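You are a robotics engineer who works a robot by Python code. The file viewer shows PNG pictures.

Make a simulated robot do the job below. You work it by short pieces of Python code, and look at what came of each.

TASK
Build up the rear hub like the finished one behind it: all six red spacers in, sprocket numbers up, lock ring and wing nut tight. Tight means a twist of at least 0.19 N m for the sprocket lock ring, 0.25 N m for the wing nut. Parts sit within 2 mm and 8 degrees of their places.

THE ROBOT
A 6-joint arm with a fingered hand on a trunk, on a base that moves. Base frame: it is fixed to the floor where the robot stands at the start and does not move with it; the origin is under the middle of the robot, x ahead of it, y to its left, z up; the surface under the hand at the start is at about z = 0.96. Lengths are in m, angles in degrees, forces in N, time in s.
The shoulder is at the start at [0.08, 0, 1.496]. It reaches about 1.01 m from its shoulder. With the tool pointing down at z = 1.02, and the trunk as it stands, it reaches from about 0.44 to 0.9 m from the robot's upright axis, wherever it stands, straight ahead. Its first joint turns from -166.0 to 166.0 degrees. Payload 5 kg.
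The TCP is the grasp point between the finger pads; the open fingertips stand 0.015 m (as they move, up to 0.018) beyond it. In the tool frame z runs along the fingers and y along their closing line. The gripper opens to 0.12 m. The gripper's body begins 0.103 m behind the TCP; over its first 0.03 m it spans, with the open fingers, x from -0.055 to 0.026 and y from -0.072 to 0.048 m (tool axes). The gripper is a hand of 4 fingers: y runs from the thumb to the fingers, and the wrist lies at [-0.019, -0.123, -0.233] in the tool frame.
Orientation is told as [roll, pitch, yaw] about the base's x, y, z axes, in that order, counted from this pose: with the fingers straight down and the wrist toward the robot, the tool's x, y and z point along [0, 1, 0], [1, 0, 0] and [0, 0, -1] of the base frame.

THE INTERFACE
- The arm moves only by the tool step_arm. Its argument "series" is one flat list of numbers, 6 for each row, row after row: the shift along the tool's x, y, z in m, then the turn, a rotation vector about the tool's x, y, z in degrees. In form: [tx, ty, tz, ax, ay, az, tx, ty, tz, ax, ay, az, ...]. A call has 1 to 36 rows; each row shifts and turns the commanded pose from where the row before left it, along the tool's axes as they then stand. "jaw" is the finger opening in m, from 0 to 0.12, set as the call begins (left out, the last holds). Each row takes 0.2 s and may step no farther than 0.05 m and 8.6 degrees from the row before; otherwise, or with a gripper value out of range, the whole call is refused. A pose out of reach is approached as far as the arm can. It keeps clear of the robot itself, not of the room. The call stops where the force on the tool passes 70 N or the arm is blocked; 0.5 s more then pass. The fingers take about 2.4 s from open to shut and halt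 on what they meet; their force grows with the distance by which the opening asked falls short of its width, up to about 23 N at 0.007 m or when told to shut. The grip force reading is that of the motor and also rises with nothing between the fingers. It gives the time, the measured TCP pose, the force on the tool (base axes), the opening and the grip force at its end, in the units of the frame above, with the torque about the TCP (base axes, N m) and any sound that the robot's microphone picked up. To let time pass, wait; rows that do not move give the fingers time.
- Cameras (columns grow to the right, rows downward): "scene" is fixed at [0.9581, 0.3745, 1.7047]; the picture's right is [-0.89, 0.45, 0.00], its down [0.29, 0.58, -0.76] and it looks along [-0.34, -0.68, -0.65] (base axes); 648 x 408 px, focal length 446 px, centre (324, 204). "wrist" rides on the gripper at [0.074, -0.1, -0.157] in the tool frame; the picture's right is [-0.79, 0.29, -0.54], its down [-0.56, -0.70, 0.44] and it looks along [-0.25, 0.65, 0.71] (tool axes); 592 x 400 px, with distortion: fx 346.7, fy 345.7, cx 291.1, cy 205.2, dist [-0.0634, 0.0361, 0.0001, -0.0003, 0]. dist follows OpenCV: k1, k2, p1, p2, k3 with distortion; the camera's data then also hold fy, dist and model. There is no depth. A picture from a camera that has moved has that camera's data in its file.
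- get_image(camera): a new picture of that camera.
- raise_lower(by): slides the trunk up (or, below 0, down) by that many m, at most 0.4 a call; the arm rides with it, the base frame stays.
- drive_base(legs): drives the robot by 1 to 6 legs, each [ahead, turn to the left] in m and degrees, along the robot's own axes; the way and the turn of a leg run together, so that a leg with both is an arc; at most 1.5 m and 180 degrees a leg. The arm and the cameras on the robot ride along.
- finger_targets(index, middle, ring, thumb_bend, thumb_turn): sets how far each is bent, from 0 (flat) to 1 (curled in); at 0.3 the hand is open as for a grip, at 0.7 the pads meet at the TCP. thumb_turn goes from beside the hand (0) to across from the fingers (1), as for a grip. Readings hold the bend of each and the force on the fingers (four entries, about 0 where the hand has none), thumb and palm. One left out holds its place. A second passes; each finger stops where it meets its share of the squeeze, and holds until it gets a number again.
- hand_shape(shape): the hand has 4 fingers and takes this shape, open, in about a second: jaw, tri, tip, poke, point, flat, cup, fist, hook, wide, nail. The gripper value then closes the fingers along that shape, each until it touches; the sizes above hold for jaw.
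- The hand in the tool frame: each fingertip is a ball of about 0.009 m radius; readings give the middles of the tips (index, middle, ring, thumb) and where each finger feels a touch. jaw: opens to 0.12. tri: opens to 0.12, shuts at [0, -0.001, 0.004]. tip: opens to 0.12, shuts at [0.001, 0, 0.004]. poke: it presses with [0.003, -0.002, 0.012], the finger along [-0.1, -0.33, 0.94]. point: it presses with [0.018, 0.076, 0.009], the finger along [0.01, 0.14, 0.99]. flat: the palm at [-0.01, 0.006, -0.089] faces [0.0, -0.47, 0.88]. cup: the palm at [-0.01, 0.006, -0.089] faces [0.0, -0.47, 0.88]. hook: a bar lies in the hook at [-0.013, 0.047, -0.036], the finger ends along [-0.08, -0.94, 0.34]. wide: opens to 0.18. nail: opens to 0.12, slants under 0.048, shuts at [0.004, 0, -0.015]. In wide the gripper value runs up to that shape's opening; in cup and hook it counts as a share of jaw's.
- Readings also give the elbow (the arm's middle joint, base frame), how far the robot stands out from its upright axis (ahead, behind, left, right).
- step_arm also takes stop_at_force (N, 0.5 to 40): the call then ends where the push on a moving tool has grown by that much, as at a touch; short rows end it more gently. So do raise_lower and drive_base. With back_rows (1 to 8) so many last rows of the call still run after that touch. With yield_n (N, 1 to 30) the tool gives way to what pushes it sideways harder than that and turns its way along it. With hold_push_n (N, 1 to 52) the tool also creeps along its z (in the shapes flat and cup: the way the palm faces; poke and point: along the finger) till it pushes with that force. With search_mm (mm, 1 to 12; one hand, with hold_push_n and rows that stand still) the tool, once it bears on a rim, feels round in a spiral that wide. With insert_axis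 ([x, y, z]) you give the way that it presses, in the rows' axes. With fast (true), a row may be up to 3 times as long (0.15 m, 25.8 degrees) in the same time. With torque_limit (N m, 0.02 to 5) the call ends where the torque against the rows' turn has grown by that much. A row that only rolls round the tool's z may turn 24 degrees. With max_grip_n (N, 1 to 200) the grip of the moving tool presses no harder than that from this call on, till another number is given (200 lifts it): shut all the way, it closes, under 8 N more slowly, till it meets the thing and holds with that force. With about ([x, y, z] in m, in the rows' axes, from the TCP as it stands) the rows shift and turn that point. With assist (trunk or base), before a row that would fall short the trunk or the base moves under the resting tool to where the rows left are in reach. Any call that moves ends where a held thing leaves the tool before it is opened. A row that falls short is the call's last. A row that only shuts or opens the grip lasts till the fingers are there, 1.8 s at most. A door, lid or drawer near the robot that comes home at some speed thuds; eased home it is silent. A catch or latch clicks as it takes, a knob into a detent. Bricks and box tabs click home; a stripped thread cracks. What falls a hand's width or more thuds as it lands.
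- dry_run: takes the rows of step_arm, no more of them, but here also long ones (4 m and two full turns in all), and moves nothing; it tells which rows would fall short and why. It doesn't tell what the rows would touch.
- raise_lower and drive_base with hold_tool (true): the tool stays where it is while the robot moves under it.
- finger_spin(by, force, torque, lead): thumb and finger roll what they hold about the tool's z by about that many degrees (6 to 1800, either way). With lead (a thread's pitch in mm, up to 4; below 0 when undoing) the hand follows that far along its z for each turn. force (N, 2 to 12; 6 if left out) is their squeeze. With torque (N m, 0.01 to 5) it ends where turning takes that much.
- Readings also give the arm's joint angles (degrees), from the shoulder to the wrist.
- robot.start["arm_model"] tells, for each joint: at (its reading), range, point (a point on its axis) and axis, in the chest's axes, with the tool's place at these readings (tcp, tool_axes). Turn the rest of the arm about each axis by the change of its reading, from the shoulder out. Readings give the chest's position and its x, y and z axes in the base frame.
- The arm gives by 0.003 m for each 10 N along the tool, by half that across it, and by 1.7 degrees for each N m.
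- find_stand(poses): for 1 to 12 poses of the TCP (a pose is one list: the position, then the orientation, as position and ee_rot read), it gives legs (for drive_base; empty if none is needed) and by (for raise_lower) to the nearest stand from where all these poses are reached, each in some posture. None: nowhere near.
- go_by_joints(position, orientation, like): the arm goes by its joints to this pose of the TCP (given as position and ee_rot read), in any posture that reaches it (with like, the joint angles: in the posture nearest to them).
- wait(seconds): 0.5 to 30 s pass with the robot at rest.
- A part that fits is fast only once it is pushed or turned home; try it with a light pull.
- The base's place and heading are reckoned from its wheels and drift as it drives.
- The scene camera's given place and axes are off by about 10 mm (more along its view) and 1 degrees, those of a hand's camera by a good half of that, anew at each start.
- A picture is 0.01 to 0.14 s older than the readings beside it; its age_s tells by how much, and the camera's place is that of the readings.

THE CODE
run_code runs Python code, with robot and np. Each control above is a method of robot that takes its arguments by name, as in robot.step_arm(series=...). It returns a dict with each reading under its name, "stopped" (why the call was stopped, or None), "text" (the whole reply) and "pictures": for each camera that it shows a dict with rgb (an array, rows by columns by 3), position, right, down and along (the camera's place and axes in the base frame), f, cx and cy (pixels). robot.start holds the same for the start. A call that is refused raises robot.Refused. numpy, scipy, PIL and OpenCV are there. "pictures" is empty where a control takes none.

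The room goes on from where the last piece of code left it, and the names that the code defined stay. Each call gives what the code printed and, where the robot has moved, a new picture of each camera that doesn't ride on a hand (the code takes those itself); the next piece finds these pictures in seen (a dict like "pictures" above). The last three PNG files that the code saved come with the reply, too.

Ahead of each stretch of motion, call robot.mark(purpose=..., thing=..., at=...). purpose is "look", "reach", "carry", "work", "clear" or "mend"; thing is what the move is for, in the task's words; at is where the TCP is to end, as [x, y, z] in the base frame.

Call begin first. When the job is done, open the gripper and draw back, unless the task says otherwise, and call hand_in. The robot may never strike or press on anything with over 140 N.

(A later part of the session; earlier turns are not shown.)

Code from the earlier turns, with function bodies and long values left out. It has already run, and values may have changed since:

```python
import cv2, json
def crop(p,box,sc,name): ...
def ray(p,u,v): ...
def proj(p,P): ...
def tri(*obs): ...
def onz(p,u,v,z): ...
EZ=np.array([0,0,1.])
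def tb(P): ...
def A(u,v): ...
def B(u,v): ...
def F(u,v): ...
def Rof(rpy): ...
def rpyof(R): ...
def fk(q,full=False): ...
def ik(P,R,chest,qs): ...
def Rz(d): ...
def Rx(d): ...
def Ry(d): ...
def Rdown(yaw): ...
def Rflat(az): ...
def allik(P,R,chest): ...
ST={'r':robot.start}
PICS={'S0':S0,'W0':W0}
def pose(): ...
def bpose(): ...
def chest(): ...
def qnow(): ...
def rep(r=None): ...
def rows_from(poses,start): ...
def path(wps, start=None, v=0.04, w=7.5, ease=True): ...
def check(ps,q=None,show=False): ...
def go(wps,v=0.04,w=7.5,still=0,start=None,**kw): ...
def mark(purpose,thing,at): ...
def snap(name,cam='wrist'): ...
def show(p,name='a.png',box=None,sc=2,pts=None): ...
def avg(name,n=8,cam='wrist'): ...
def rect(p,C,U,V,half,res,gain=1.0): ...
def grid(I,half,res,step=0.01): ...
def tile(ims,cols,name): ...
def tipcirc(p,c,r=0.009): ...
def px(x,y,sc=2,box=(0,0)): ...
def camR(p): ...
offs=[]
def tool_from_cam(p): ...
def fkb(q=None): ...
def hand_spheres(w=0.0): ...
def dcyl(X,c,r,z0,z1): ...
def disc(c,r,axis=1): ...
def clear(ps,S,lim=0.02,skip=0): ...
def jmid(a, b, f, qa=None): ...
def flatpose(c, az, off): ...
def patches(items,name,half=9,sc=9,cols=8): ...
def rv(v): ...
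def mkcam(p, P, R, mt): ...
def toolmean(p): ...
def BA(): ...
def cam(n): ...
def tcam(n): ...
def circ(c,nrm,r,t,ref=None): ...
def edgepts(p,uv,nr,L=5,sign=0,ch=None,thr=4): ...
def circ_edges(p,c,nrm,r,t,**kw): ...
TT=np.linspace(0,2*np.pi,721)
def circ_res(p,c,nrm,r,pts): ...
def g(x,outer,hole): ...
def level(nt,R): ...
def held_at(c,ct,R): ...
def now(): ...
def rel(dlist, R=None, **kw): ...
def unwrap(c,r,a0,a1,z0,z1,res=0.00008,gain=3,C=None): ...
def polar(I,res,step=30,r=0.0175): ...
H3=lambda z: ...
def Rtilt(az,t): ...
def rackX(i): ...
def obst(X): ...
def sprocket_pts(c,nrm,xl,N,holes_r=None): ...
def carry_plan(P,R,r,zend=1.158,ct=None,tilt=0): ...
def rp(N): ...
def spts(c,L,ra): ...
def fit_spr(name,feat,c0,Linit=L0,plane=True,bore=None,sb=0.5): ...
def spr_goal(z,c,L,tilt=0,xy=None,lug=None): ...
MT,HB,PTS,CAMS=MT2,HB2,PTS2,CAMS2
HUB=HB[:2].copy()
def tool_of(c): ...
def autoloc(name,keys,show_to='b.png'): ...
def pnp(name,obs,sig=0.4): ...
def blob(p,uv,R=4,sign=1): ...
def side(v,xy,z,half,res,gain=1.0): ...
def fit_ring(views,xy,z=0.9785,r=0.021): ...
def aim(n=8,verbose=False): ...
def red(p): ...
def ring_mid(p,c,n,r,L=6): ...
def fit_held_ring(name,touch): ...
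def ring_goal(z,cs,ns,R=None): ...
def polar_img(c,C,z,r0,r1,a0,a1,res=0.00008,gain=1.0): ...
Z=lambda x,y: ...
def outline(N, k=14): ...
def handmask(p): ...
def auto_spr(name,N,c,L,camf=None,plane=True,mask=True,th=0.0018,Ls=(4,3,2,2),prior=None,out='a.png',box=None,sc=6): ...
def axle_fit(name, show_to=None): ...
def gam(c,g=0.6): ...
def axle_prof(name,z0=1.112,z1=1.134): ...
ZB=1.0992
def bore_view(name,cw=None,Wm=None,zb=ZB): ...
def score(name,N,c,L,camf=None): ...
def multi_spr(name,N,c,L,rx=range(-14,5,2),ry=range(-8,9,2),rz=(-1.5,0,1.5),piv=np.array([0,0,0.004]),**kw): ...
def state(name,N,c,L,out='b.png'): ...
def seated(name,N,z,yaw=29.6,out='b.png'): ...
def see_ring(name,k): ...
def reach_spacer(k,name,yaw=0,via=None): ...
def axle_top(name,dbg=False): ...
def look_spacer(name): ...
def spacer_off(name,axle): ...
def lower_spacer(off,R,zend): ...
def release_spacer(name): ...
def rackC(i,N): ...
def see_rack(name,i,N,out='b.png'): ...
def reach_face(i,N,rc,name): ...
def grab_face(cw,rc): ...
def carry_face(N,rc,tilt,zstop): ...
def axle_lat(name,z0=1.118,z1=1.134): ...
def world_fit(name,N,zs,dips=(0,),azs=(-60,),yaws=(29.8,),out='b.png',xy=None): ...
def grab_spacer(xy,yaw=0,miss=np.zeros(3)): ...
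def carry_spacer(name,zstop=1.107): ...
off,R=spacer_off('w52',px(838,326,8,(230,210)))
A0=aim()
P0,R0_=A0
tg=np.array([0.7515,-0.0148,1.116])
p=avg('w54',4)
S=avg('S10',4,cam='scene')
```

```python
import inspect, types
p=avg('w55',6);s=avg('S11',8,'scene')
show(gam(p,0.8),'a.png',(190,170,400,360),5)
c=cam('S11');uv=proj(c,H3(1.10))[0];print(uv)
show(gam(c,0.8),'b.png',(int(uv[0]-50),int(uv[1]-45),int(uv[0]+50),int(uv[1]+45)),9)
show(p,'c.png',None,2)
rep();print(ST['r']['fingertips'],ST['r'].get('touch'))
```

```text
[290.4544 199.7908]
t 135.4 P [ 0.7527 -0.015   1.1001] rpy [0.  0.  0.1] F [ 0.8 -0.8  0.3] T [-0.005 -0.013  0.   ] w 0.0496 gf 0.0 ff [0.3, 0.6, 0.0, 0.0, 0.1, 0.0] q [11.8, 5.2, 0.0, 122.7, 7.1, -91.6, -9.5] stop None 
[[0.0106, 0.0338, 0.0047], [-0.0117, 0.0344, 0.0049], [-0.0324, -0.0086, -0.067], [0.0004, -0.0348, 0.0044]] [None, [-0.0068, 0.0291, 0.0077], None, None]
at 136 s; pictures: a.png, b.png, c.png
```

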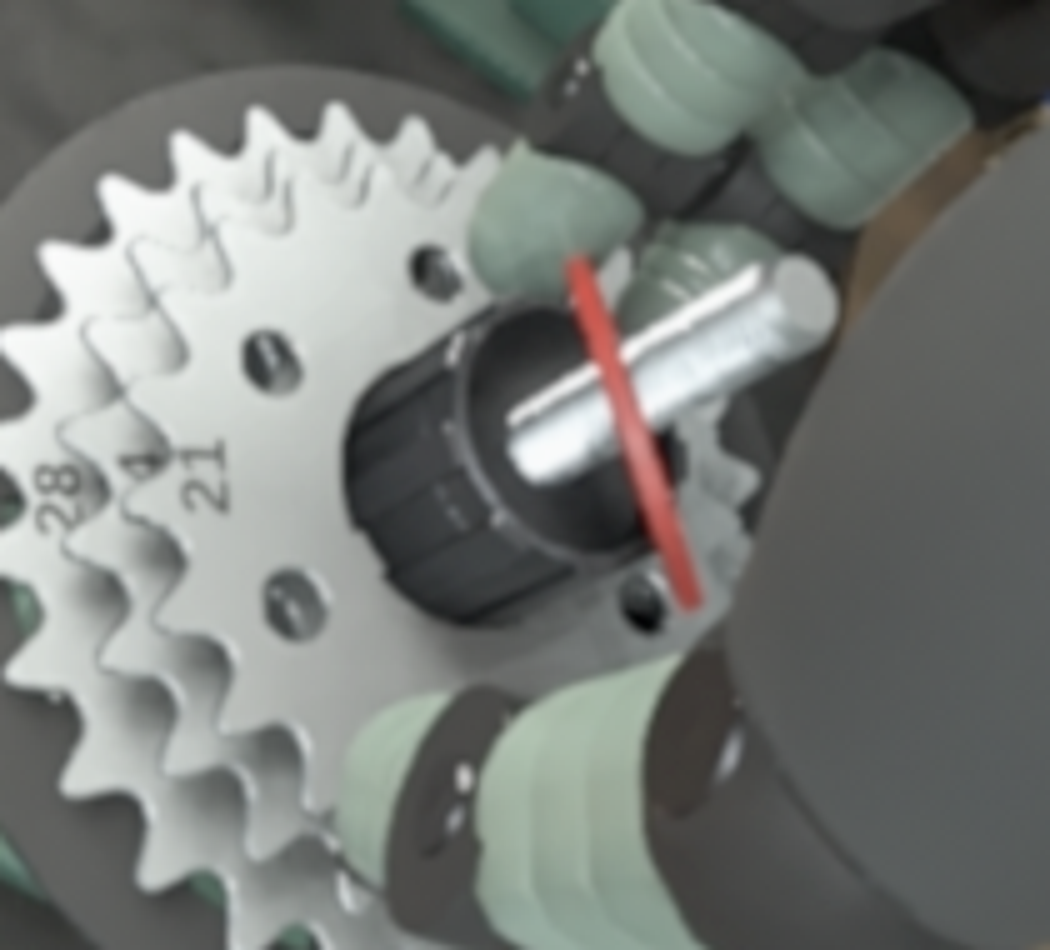

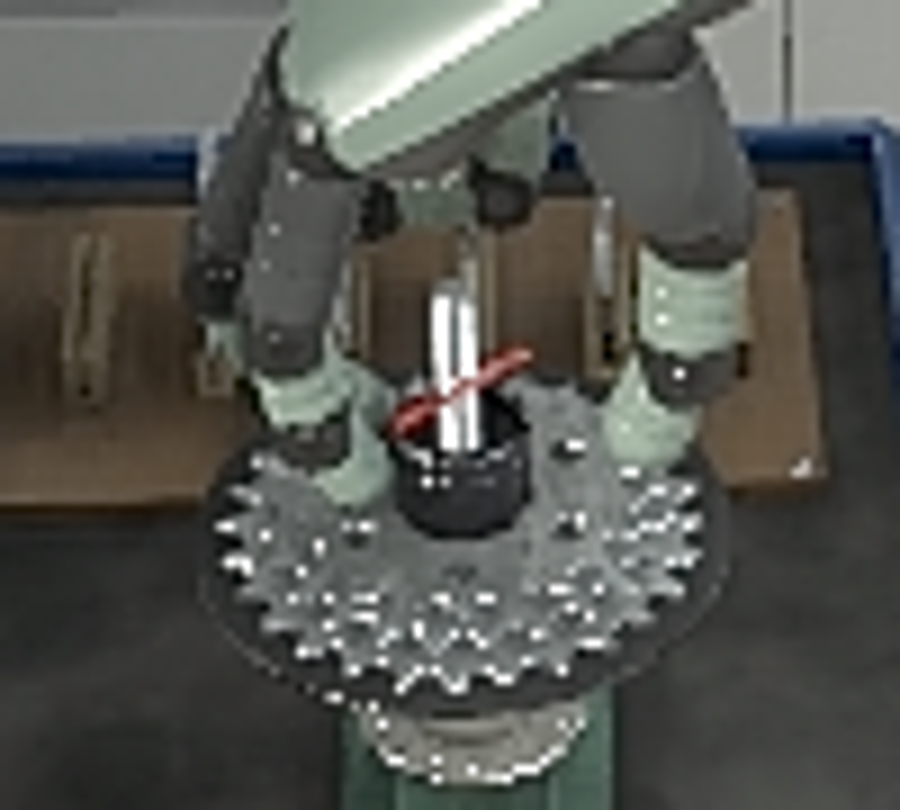

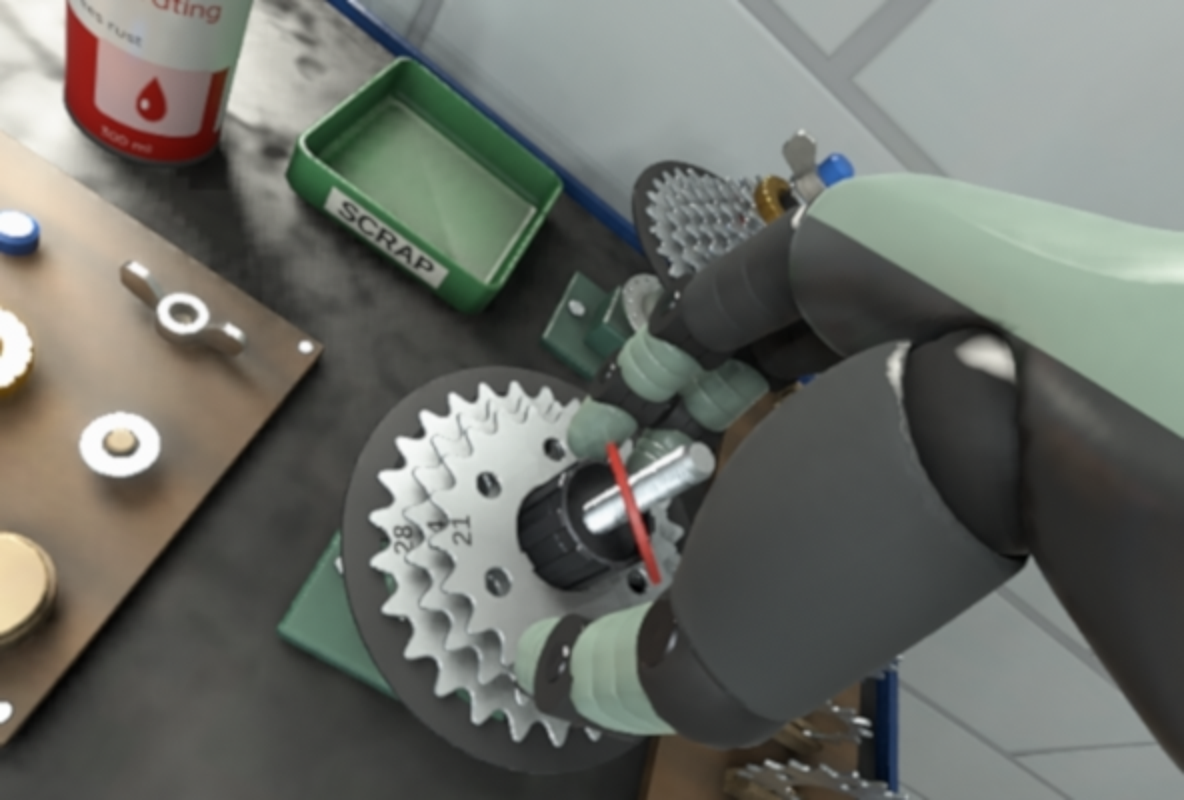

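```python
obs=autoloc('w55',['bFR','refL']);obs['axle']=px(797,303,5,(190,170));print(obs)
P,R=pnp('w55',obs)
cw=cam('w55');cs=cam('S11')
bx=(int(uv[0]-50),int(uv[1]-45))
X,e=tri((cw,*px(633,433,5,(190,170))),(cs,*px(461,391,9,bx)));print(X,e,X-H3(ZB))
print('axle top in scene',proj(cs,PTS['axle']),px(455,287,9,bx))
def pl(c,a,b):
    o,d1=ray(c,*a);o,d2=ray(c,*b);n=np.cross(d1,d2);n/=np.linalg.norm(n);return n*np.sign(n[2])
n1=pl(cw,px(575,262,5,(190,170)),px(692,605,5,(190,170)));n2=pl(cs,px(393,430,9,bx),px(530,352,9,bx));print(n1,n2)
n=n1
C=circ(X,n,0.0194,np.linspace(0,2*np.pi,24,endpoint=False));print(np.c_[(C-H3(ZB))*1000,np.linalg.norm(C[:,:2]-HUB,axis=1)*1000].round(1))
print([ (P+R@np.array(t)-H3(ZB)).round(4) for t in ST['r']['fingertips']], (P+R@np.array(ST['r']['touch'][1])-H3(ZB)))
```

```text
{'bFR': (np.float64(152.35796081285466), np.float64(172.91101584088608)), 'refL': (np.float64(287.7387223077438), np.float64(153.20588481360016)), 'axle': (349.0, 230.2)}
pnp ['bFR', 'refL', 'axle'] [-0.1  0.7 -0.1 -0.8  3.5 -0.1] [-1.5  0.7  0.5  1.7  0.1 -1.1]
[ 0.7608 -0.0181  1.1053] [np.float64(0.8), np.float64(0.8)] [-0.0004 -0.0041  0.0061]
axle top in scene [[289.6769 185.5998]] (290.1111111111111, 185.44444444444446)
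[ 0.4883 -0.5526  0.6755] [ 0.4728 -0.5411  0.6955]
[[ 16.5   1.9  -1.2  16.6]
 [ 15.9   5.6   2.2  16.9]
 [ 14.2   8.6   5.9  16.6]
 [ 11.5  10.8   9.6  15.8]
 [  8.   11.9  13.1  14.4]
 [  3.9  12.   16.1  12.6]
 [ -0.4  10.9  18.4  10.9]
 [ -4.8   8.9  19.9  10.1]
 [ -8.9   5.9  20.4  10.7]
 [-12.4   2.3  20.   12.6]
 [-15.1  -1.8  18.6  15.2]
 [-16.8  -6.   16.4  17.8]
 [-17.4 -10.1  13.4  20.1]
 [-16.8 -13.8  10.   21.7]
 [-15.1 -16.8   6.3  22.6]
 [-12.4 -18.9   2.6  22.6]
 [ -8.9 -20.1  -0.9  22. ]
 [ -4.8 -20.1  -3.9  20.7]
 [ -0.4 -19.1  -6.2  19.1]
 [  3.9 -17.   -7.6  17.5]
 [  8.  -14.1  -8.2  16.2]
 [ 11.5 -10.5  -7.8  15.6]
 [ 14.2  -6.4  -6.4  15.6]
 [ 15.9  -2.2  -4.1  16.1]]
[array([ 0.0251,  0.0105, -0.0041]), array([ 0.0257, -0.0118, -0.0042]), array([-0.0169, -0.0325,  0.0679]), array([-0.0435,  0.0001, -0.0034])] [ 0.0204 -0.0069 -0.007 ]
at 136 s; pictures: none, as the robot has not moved
```

```python
P,R=bpose()
mark('mend','red spacer',P+[0.006,0,0.004])
r=rel([[0.0015,0,0.001]]*4+[[0,0,0]]*2)
p=avg('w56',6);s=avg('S12',6,'scene')
show(gam(p,0.8),'a.png',(190,170,400,360),5)
show(gam(cam('S12'),0.8),'b.png',(240,154,340,244),9)
```

```text
t 136.8 P [ 0.7572 -0.0162  1.1034] rpy [0.  0.  0.1] F [-0.1  0.7  0. ] T [-0.03   0.019 -0.02 ] w 0.0489 gf 0.1 ff [0.1, 0.0, 0.1, 0.0, 0.0, 0.1] q [11.7, 6.2, 0.0, 122.2, 7.0, -92.0, -9.3] stop None
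at 137 s; pictures: scene, a.png, b.png
```

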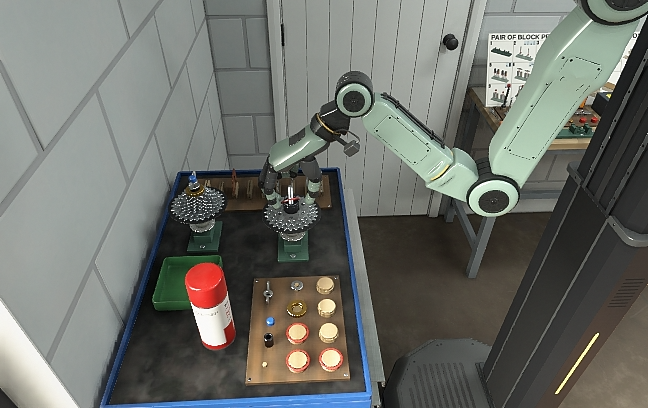

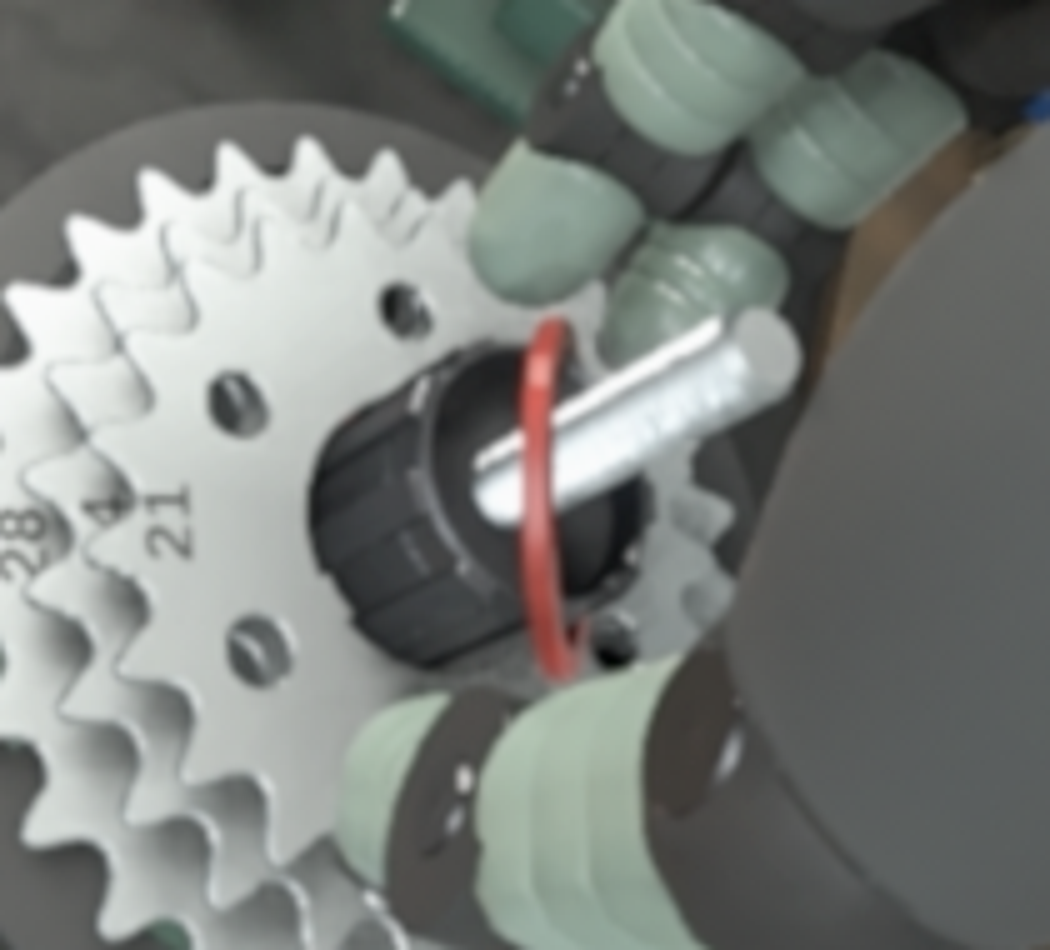

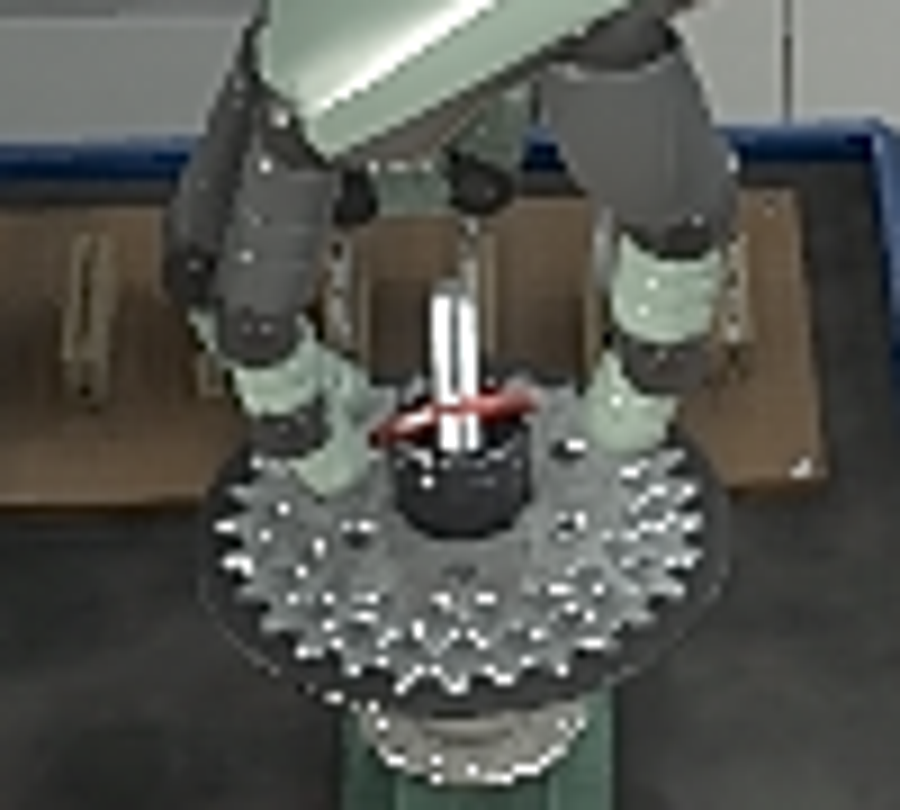

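```python
from scipy.optimize import minimize
obs=autoloc('w56',['bFR','refL']);obs['axle']=px(762,350,5,(190,170));print(obs)
P,R=pnp('w56',obs)
def occl(X,o,c,r,z0,z1):
    d=o-X;a=(d[:,:2]**2).sum(1);m=X[:,:2]-c;b=(m*d[:,:2]).sum(1);cc=(m**2).sum(1)-r*r;D=b*b-a*cc
    s=np.sqrt(np.maximum(D,0));t0=(-b-s)/a;t1=(-b+s)/a
    ta=(z0-X[:,2])/d[:,2];tb_=(z1-X[:,2])/d[:,2]
    lo=np.maximum(np.maximum(t0,np.minimum(ta,tb_)),0);hi=np.minimum(t1,np.maximum(ta,tb_))
    return (D>0)&(hi>lo)
tt=np.linspace(0,2*np.pi,700,endpoint=False)
RP=np.array([(r_,h) for r_ in np.linspace(0.0178,0.021,9) for h in np.linspace(-0.00155,0.00155,9) if r_ in(0.0178,0.021) or abs(h)>0.0015])
def ring_render(c,x,box,S=4,sh=(0,0)):
    n=np.array([x[3],x[4],1.]);n/=np.linalg.norm(n);U=circ([0,0,0],n,1,tt)
    X=(x[:3]+U[None]*RP[:,0,None,None]+n*RP[:,1,None,None]).reshape(-1,3)
    v=~(occl(X,c['position'],HUB,0.0172,1.0,ZB)|occl(X,c['position'],HUB,0.005,1.0,1.1386))
    uv=((proj(c,X[v])+sh+0.5-box[:2])*S).astype(int);W,H=(box[2]-box[0])*S,(box[3]-box[1])*S
    k=(uv[:,0]>=0)&(uv[:,0]<W)&(uv[:,1]>=0)&(uv[:,1]<H);M=np.zeros((H,W),np.uint8);M[uv[k,1],uv[k,0]]=1
    M=cv2.morphologyEx(M,cv2.MORPH_CLOSE,np.ones((3,3),np.uint8))
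    return cv2.GaussianBlur(cv2.resize(M.astype(np.float32),(W//S,H//S),interpolation=cv2.INTER_AREA),(0,0),0.9)
views=[(cam('w56'),np.array([260,215,345,320]),(0,0)),(cam('S12'),np.array([274,186,308,214]),(0.4,-0.1))]
def cost(x):
    e=0
    for (c,b,sh),wt in zip(views,(1,0.6)):
        G=red(c)[b[1]:b[3],b[0]:b[2]];G=np.clip(G/70,0,1);M=ring_render(c,x,b,4,sh)
        e+=wt*(1-(G*M).sum()/np.sqrt((G*G).sum()*(M*M).sum()+1e-9))
    return e
best=None
for x0 in ([0.763,-0.019,1.103,0.25,-0.7],[0.762,-0.020,1.102,0.3,-0.8],[0.763,-0.018,1.104,0.2,-0.6]):
    sc=np.array([.001]*3+[.05]*2);x0=np.array(x0)
    s=minimize(lambda y:cost(x0+y*sc),np.zeros(5),method='Nelder-Mead',options=dict(initial_simplex=np.r_[np.zeros((1,5)),np.eye(5)*1.5],maxfev=350,xatol=0.05,fatol=1e-4))
    x=x0+s.x*sc;print(s.fun,(x[:3]-H3(ZB))*1000,x[3:],np.degrees(np.arctan(np.hypot(*x[3:]))),np.degrees(np.arctan2(x[4],x[3])))
    if best is None or s.fun<best[0]: best=(s.fun,x)
xr=best[1];nr=np.array([xr[3],xr[4],1]);nr/=np.linalg.norm(nr)
show(gam(cam('w56'),0.8),'a.png',(240,200,370,330),7,pts=circ(xr[:3],nr,0.0194,TT[::8]))
show(gam(cam('S12'),0.8),'b.png',(265,175,315,220),16,pts=circ(xr[:3],nr,0.0194,TT[::8]))
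```

```text
{'bFR': (np.float64(147.67328271911236), np.float64(178.14216349174237)), 'refL': (np.float64(284.71824639448954), np.float64(157.0523355097941)), 'axle': (342.0, 239.6)}
pnp ['bFR', 'refL', 'axle'] [-0.1  1.  -0.3 -0.6  2.9 -0.1] [-1.1  0.4  0.3  1.6 -0.  -1. ]
0.2735739717349852 [ 3.308  -6.0895 -7.82  ] [ 0.4294 -1.2012] 51.906002428631545 -70.33074178434657
0.2702456852827141 [ 3.3762 -6.314  -7.6206] [ 0.4069 -1.163 ] 50.936956306162784 -70.71467591457476
0.270940071694988 [ 3.2893 -6.2451 -7.5898] [ 0.4117 -1.1767] 51.26539475211629 -70.71599113061895
at 137 s; pictures: a.png, b.png
```

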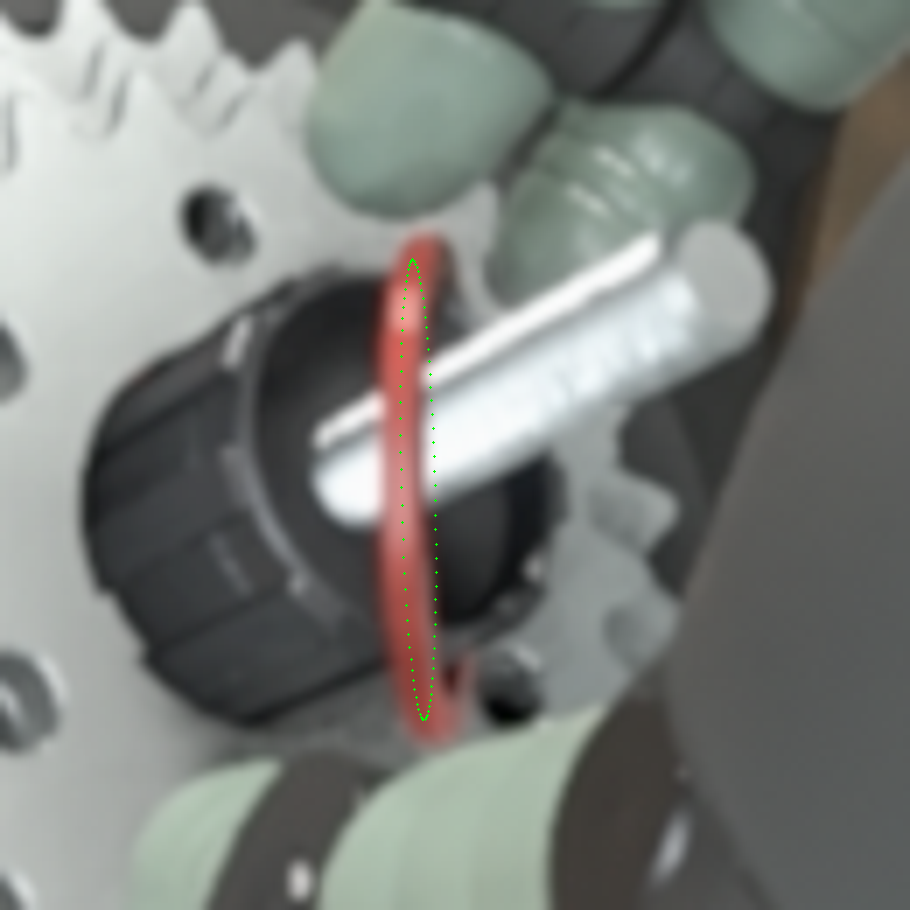

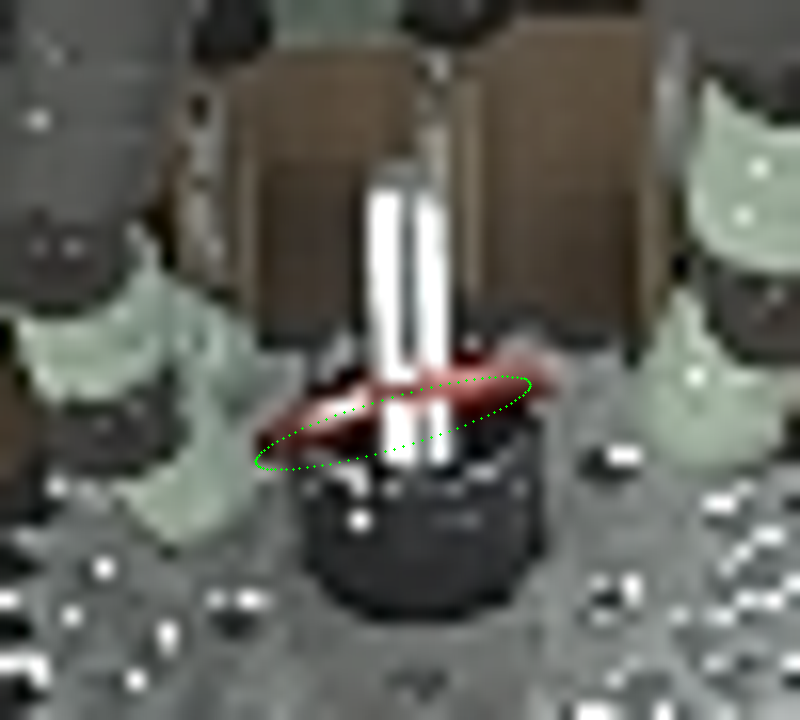

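```python
cw=cam('w56');cs=cam('S12')
print(tri((cw,*px(433,490,7,(240,200))),(cs,*px(405,411,16,(265,175))))[0]-H3(ZB))
def pen(x):
    n=np.array([x[3],x[4],1.]);n/=np.linalg.norm(n);U=circ([0,0,0],n,1,tt[::2])
    X=(x[:3]+U[None]*RP[:,0,None,None]+n*RP[:,1,None,None]).reshape(-1,3)
    r_=np.linalg.norm(X[:,:2]-HUB,axis=1);d=dcyl(X,HUB,0.0172,1.0,ZB);d=np.where(r_<0.0143,0.01,d)
    V=X-x[:3];side=V@np.cross(n,EZ)>0;low=V[:,2]<-0.008
    return d[side&~low].min(),d[~side&~low].min(),d[low].min(),r_.min()-0.005
def cost2(y,vb=False):
    x=y[:5];e=0
    for (c,b,sh),wt,s_ in zip(views,(1,0.6),(y[5:7],y[7:9])):
        G=red(c)[b[1]:b[3],b[0]:b[2]];G=np.clip(G/50,0,1);M=ring_render(c,x,b,4,s_)
        e+=wt*(1-(G*M).sum()/np.sqrt((G*G).sum()*(M*M).sum()+1e-9))
    d=np.array(pen(x))*1000
    if vb: print(e,d)
    return e+0.02*(d[0]**2+d[1]**2+min(d[2],0)**2+min(d[3],0)**2)+0.004*(y[5:7]**2).sum()+0.02*((y[7:9]-[0.4,-0.1])**2).sum()
for x0 in ([0.7634,-0.020,1.097,0.38,-1.05,0,0,0.4,0],[0.763,-0.019,1.098,0.35,-0.95,0,0,0.4,0]):
    sc=np.array([.001]*3+[.05]*2+[.5]*2+[.3]*2);x0=np.array(x0)
    s=minimize(lambda y:cost2(x0+y*sc),np.zeros(9),method='Nelder-Mead',options=dict(initial_simplex=np.r_[np.zeros((1,9)),np.eye(9)],maxfev=600,xatol=0.05,fatol=1e-4))
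    x=x0+s.x*sc;cost2(x,True);print(s.fun,(x[:3]-H3(ZB))*1000,x[3:],np.degrees(np.arctan(np.hypot(*x[3:5]))),np.degrees(np.arctan2(x[4],x[3])))
xr=x[:5];nr=np.array([xr[3],xr[4],1]);nr/=np.linalg.norm(nr)
show(gam(cam('w56'),0.7),'a.png',(240,200,370,330),7,pts=np.r_[circ(xr[:3],nr,0.0194,TT[::8]),circ(H3(ZB),EZ,0.0172,TT[::8])])
show(gam(cam('S12'),0.8),'b.png',(265,175,315,220),16,pts=np.r_[circ(xr[:3],nr,0.0194,TT[::8]),circ(H3(ZB),EZ,0.0172,TT[::8])])
```

```text
[ 0.0018 -0.0062 -0.0051]
0.2839979465219523 [-0.6947 -0.3422 -0.4514  0.0086]
0.3050431372221186 [ 2.1128 -5.4826 -4.163 ] [ 0.3511 -1.0336  0.0796  0.5012  0.4854  0.3358] 47.50815381674582 -71.23954812299785
0.30087478615661184 [-0.3565 -0.164  -0.2143  0.3272]
0.3118580143566407 [ 1.8939 -5.5151 -3.3767] [ 0.317  -1.0004  0.0949  0.5567  0.7282  0.3216] 46.38169741274126 -72.41765247669156
at 137 s; pictures: a.png, b.png
```

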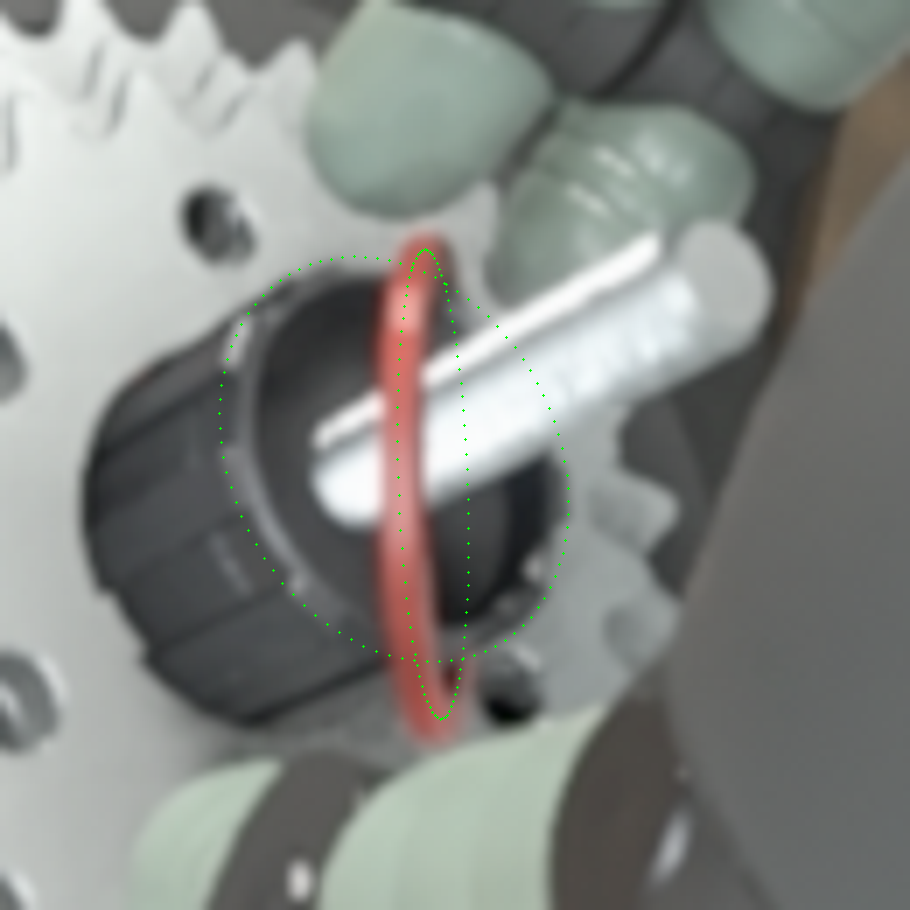

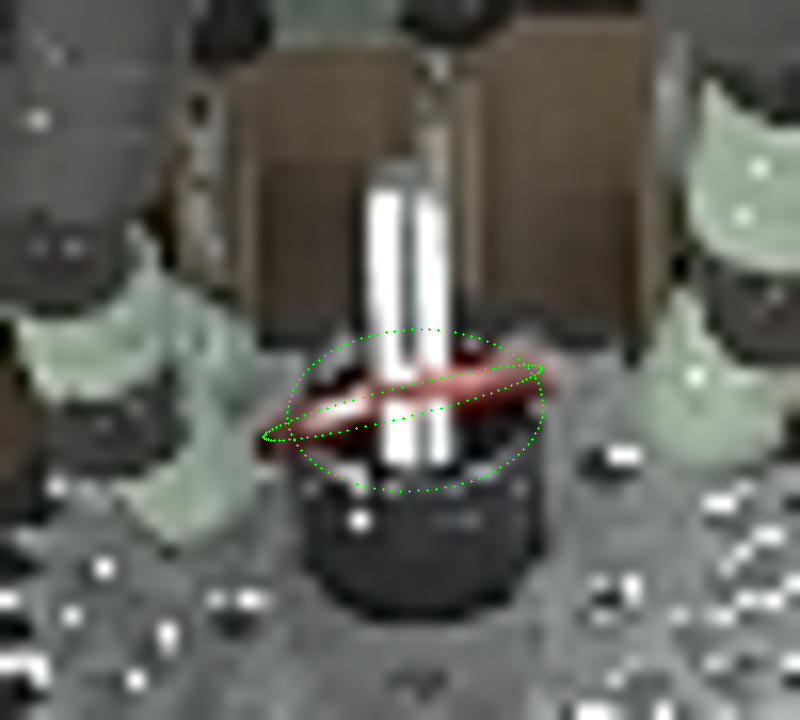

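```python
cR=H3(ZB)+[0.002,-0.0055,-0.0037]
def Rring(t,az=18): 
    ax=np.array([np.cos(np.radians(az)),np.sin(np.radians(az)),0]);return rv(ax*np.radians(t))@Rdown(az)
Rg=Rring(46);print(-Rg[:,2],nr)
CT=np.array([0.0006,0.0022,0.0038])
A0=aim(verbose=True)
tg=held_at(cR,CT,Rg);ps=path([tg],A0,v=0.01,w=7);check(ps,show=True);clear(ps,hand_spheres(0.05),0.03)
for P_,R_ in ps:
    T=P_+np.array(ST['r']['fingertips'])[[0,1,3]]@R_.T
    C=circ(cR,nr,0.0194,TT);print((np.linalg.norm(T[:,None]-C[None],axis=2).min(1)*1000-7.7-2.2).round(1),T[:,2].round(4))
```

```text
[ 0.2223 -0.6841  0.6947] [ 0.2187 -0.6901  0.6899]
aim-reading [ 0.12  1.31  0.12 -0.3  -0.22 -1.61] rms 0.4822738787234541
[[  14.    7.  121.   12.  -93.  -10.    0.]
 [  18.    8.  119.   19.  -95.  -11.    0.]
 [  21.   10.  115.   27.  -96.  -12.    0.]
 [  24.   11.  111.   33.  -97.  -13.    0.]
 [  27.   13.  107.   40.  -99.  -14.    0.]
 [  29.   15.  101.   46. -100.  -15.    0.]
 [  31.   17.   96.   51. -101.  -16.    0.]
 [  32.   19.   89.   56. -102.  -18.    0.]
 [  32.   20.   87.   58. -102.  -18.    0.]]
rows 9 margin [132.  73.  26. 106.  13. 154.] err 0.0 maxstep [4. 2. 6. 8. 2. 1.] end [  32.   20.   87.   58. -102.  -18.]
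clear {'hub': (0.0019, 8)}
[ 3.   4.1 12.4] [1.0987 1.0978 1.099 ]
[ 3.4  3.5 11.5] [1.0987 1.0956 1.0988]
[ 3.7  3.1 10.6] [1.0989 1.0936 1.0985]
[3.9 3.  9.8] [1.0992 1.0919 1.098 ]
[4.  3.2 9.1] [1.0996 1.0904 1.0975]
[4.1 3.5 8.6] [1.1002 1.0891 1.0969]
[4.  4.  8.1] [1.1009 1.088  1.0961]
[3.9 4.5 7.8] [1.1017 1.0871 1.0953]
[3.9 4.7 7.7] [1.1021 1.0869 1.0949]
at 137 s; pictures: scene
```

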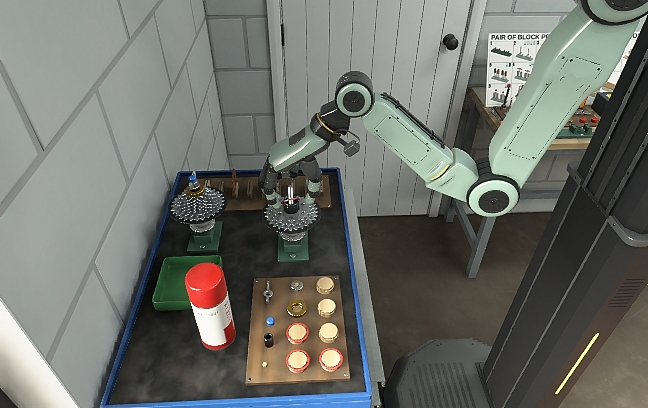

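```python
Rg=Rring(45);tg=held_at(cR+[0,0,0.001],CT,Rg)
mark('mend','red spacer',tg[0])
r=go([tg],v=0.01,w=6.5,start=A0,jaw=0.053,still=1)
p=avg('w57',6);s=avg('S13',6,'scene');P,R=toolmean(p);print('miss',P-tg[0])
show(gam(cam('w57'),0.8),'a.png',(200,180,400,360),5,pts=np.r_[circ(cR,nr,0.0194,TT[::8]),circ(H3(ZB),EZ,0.0172,TT[::8]),circ(H3(1.1386),EZ,0.005,TT[::20])])
show(gam(cam('S13'),0.8),'b.png',(240,154,340,244),9)
show(p,'c.png',None,2)
```

```text
rows 9 margin [132.  73.  26. 106.  13. 154.] err 0.0 maxstep [4. 2. 6. 8. 2. 1.] end [  32.   19.   88.   58. -102.  -18.]
t 139.8 P [ 0.7636 -0.0222  1.0995] rpy [44.9 -0.3 17.8] F [-0.2 -0.1  1.4] T [ 0.007 -0.041  0.03 ] w 0.0508 gf 0.0 ff [0.0, 1.3, 0.0, 0.0, 0.0, 0.0] q [32.2, 19.3, 0.0, 88.1, 57.5, -102.0, -18.4] stop None 
miss [-0.0394 -0.0448  0.0828]
at 140 s; pictures: scene, a.png, b.png, c.png
```

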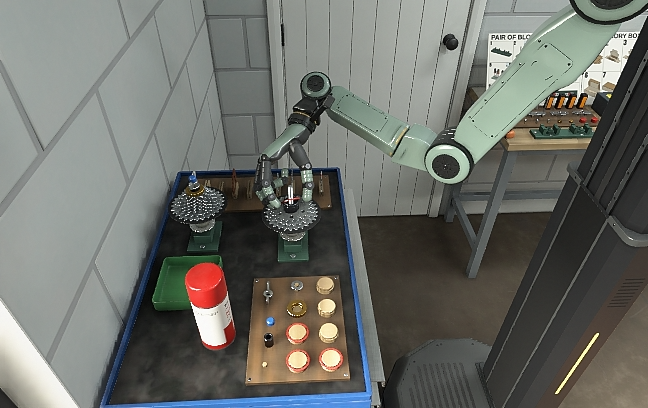

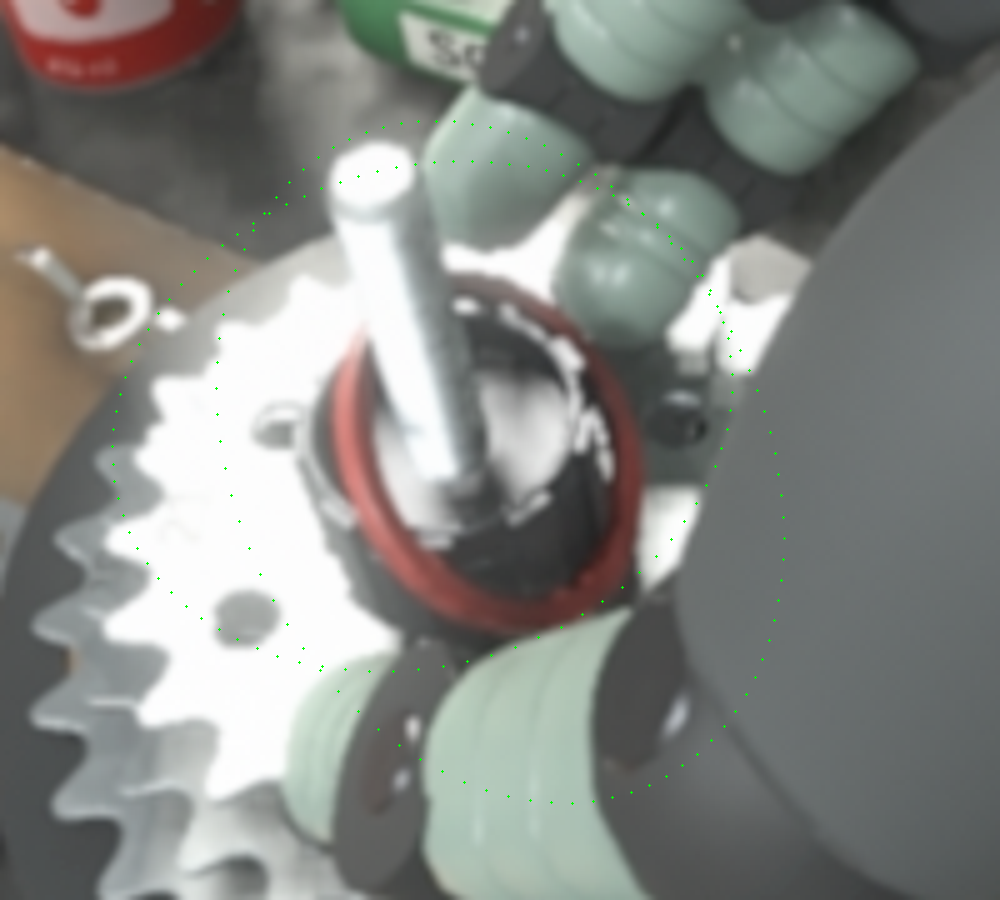

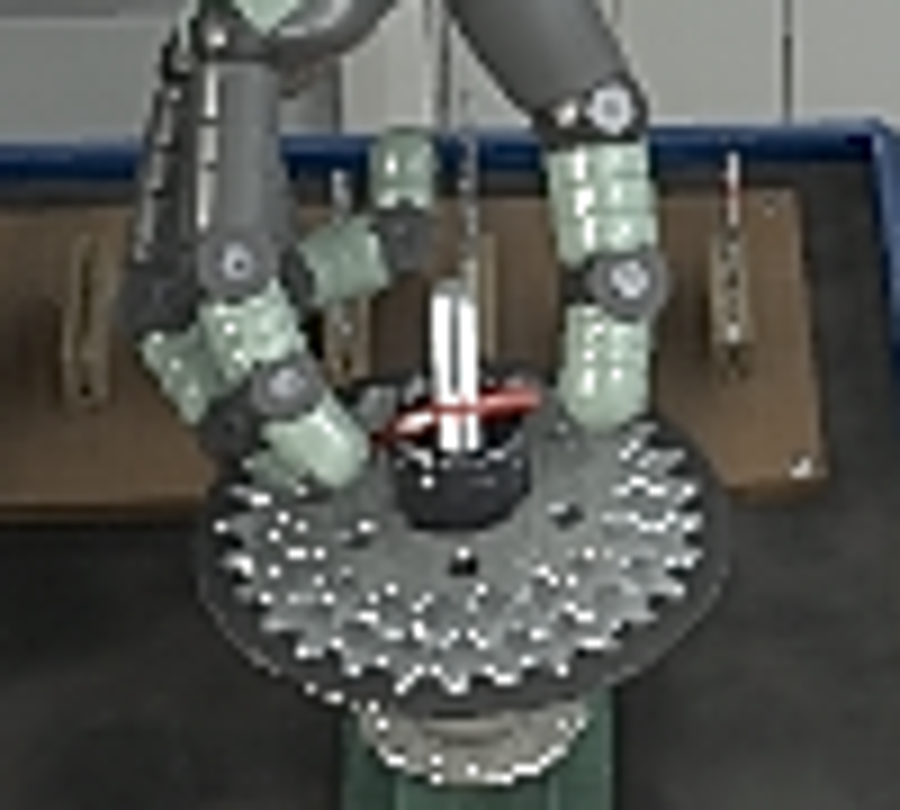

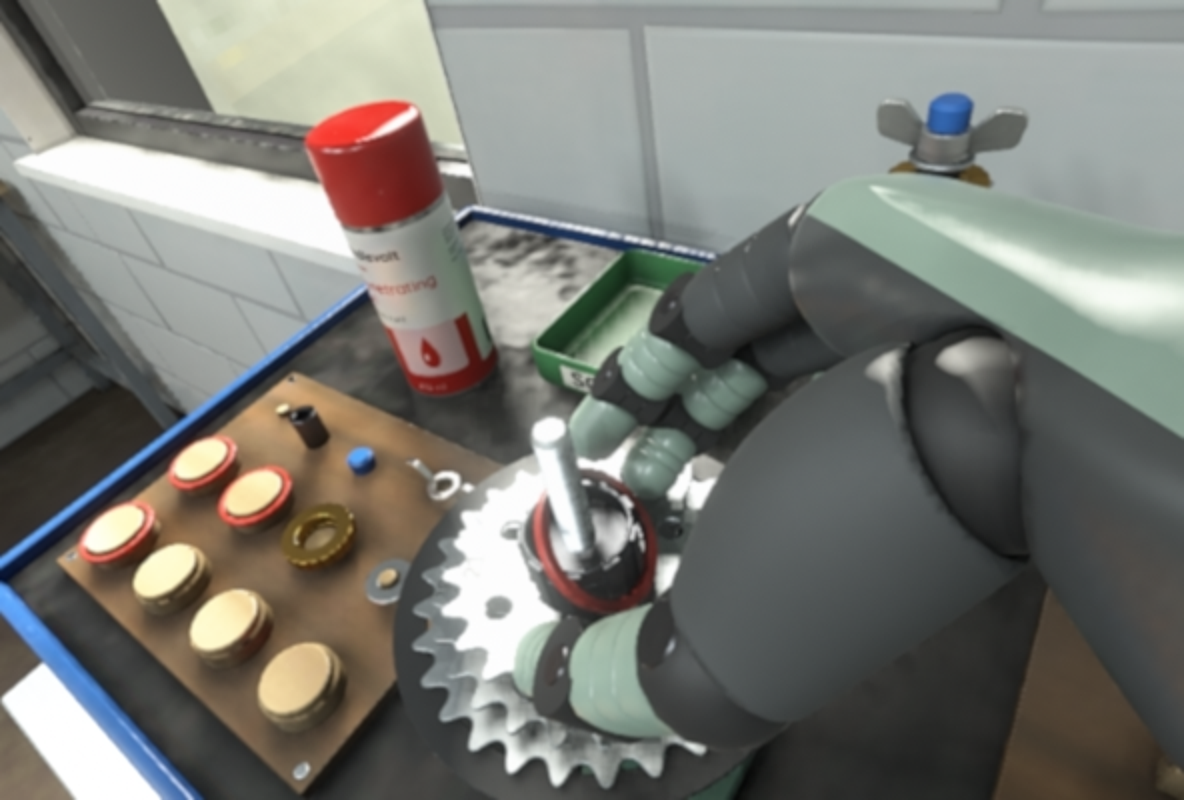

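```python
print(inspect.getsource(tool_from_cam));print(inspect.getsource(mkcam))
P,R=bpose();print(ST['r']['fingertips'],ST['r'].get('touch'))
print([ (P+R@np.array(t)).round(4) for t in ST['r']['fingertips']], [P+R@np.array(t) for t in ST['r']['touch'] if t is not None])
import pickle,dis
used=set()
for k,v in list(globals().items()):
    if isinstance(v,types.FunctionType) and v.__module__ in('__main__',None) or (isinstance(v,types.FunctionType) and v.__globals__ is globals()):
        def rec(co):
            for i in dis.get_instructions(co):
                if i.opname=='LOAD_GLOBAL': used.add(i.argval)
            for c_ in co.co_consts:
                if isinstance(c_,types.CodeType): rec(c_)
        rec(v.__code__)
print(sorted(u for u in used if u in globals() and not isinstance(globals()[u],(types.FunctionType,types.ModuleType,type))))
```

```text
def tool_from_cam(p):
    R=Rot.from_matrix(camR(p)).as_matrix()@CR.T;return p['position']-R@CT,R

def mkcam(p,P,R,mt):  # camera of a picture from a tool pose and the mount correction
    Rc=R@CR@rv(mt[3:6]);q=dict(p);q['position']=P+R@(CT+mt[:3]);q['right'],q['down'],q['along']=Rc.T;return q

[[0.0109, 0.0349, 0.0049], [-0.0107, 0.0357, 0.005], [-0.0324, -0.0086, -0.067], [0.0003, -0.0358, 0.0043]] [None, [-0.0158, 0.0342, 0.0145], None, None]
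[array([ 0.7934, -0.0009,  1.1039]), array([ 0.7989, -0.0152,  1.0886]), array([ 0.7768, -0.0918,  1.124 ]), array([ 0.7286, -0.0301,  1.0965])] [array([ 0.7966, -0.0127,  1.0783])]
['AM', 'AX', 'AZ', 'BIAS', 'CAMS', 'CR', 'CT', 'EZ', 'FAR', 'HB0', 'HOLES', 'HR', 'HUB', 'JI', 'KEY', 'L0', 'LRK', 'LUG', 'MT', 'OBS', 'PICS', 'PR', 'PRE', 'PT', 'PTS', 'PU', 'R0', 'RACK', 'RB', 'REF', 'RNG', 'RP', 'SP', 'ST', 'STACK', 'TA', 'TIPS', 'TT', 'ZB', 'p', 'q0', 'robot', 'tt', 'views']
at 140 s; pictures: none, as the robot has not moved
```

```python
import linecache,re
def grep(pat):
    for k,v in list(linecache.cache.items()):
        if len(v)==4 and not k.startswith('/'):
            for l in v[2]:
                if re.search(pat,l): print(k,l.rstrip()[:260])
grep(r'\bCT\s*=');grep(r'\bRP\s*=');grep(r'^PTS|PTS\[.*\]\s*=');print(PTS)
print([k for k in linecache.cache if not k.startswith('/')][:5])
```

```text
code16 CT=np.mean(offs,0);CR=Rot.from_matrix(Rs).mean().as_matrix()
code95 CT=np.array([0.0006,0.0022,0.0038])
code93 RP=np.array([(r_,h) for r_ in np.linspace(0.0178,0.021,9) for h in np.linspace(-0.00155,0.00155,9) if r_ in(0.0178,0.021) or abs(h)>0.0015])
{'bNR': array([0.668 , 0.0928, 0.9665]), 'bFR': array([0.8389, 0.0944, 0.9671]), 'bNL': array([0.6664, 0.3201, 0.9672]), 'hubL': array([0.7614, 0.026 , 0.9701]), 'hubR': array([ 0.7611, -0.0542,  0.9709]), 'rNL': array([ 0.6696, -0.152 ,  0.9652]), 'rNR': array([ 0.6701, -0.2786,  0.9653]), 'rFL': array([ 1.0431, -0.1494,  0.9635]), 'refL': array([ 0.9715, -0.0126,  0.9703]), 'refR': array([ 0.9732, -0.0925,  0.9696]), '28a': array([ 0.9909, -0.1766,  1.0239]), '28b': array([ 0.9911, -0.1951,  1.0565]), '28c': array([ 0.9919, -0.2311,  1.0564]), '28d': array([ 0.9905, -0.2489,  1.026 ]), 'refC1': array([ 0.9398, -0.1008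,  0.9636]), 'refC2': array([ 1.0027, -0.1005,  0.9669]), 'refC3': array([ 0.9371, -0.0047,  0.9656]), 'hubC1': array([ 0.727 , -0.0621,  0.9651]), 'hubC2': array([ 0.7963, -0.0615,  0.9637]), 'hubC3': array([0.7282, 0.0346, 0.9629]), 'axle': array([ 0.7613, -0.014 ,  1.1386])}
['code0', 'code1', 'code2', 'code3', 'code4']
at 140 s; pictures: none, as the robot has not moved
```

```python
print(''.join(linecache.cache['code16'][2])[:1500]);print(len(offs) if 'offs' in globals() else None, np.mean(offs,0) if 'offs' in globals() else None)
```

```text
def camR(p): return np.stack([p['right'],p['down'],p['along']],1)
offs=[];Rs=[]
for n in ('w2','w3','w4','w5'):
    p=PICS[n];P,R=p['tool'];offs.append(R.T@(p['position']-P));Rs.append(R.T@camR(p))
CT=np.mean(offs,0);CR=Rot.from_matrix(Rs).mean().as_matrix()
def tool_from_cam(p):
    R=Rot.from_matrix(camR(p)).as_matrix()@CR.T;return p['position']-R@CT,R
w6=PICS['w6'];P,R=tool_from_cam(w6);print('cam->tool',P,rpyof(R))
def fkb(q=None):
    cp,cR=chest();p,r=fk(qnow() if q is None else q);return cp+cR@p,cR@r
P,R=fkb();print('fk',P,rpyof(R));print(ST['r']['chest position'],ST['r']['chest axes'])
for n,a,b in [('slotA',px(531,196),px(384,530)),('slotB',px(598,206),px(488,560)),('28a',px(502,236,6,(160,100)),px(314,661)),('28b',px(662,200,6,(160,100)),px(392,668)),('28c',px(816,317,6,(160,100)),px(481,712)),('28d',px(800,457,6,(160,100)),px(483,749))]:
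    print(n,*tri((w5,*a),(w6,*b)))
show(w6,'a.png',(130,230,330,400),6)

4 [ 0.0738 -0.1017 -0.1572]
at 140 s; pictures: none, as the robot has not moved
```

```python
CT=np.mean(offs,0);RCT=np.array([0.0006,0.0022,0.0038])
P,R=toolmean(PICS['w57']);print('miss',P-tg[0])
obs=autoloc('w57',['bNR','bNL']);print(obs,proj(cam('w57'),[PTS['bNR'],PTS['bNL']]));obs['axle']=px(372,175,5,(200,180))
P,R=pnp('w57',obs);print(P-tg[0])
show(gam(cam('w57'),0.8),'a.png',(200,180,400,360),5,pts=np.r_[circ(cR,nr,0.0194,TT[::8]),circ(H3(ZB),EZ,0.0172,TT[::8]),circ(H3(1.1386),EZ,0.005,TT[::20]),circ(H3(1.0753),EZ,rp(21)+0.002,TT[::4])])
print([ (P+R@np.array(t)).round(4) for t in ST['r']['fingertips']], [P+R@np.array(t) for t in ST['r']['touch'] if t is not None])
```

```text
miss [0.0009 0.0005 0.0001]
{'bNR': (np.float64(150.43528110682286), np.float64(385.17040196808637)), 'bNL': (np.float64(34.214285714285715), np.float64(279.2899961074348))} [[150.5881 385.0091]
 [ 35.0579 277.9103]]
pnp ['bNR', 'bNL', 'axle'] [-0.6  0.8 -0.6 -0.1 -2.  -3.1] [ 1.   0.5  0.3 -2.4 -1.2  0.7]
[ 0.0003  0.0012 -0.0006]
[array([ 0.7923, -0.0007,  1.1026]), array([ 0.7977, -0.0149,  1.0873]), array([ 0.7753, -0.0915,  1.1229]), array([ 0.7273, -0.0297,  1.0951])] [array([ 0.7954, -0.0125,  1.077 ])]
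at 140 s; pictures: a.png
```

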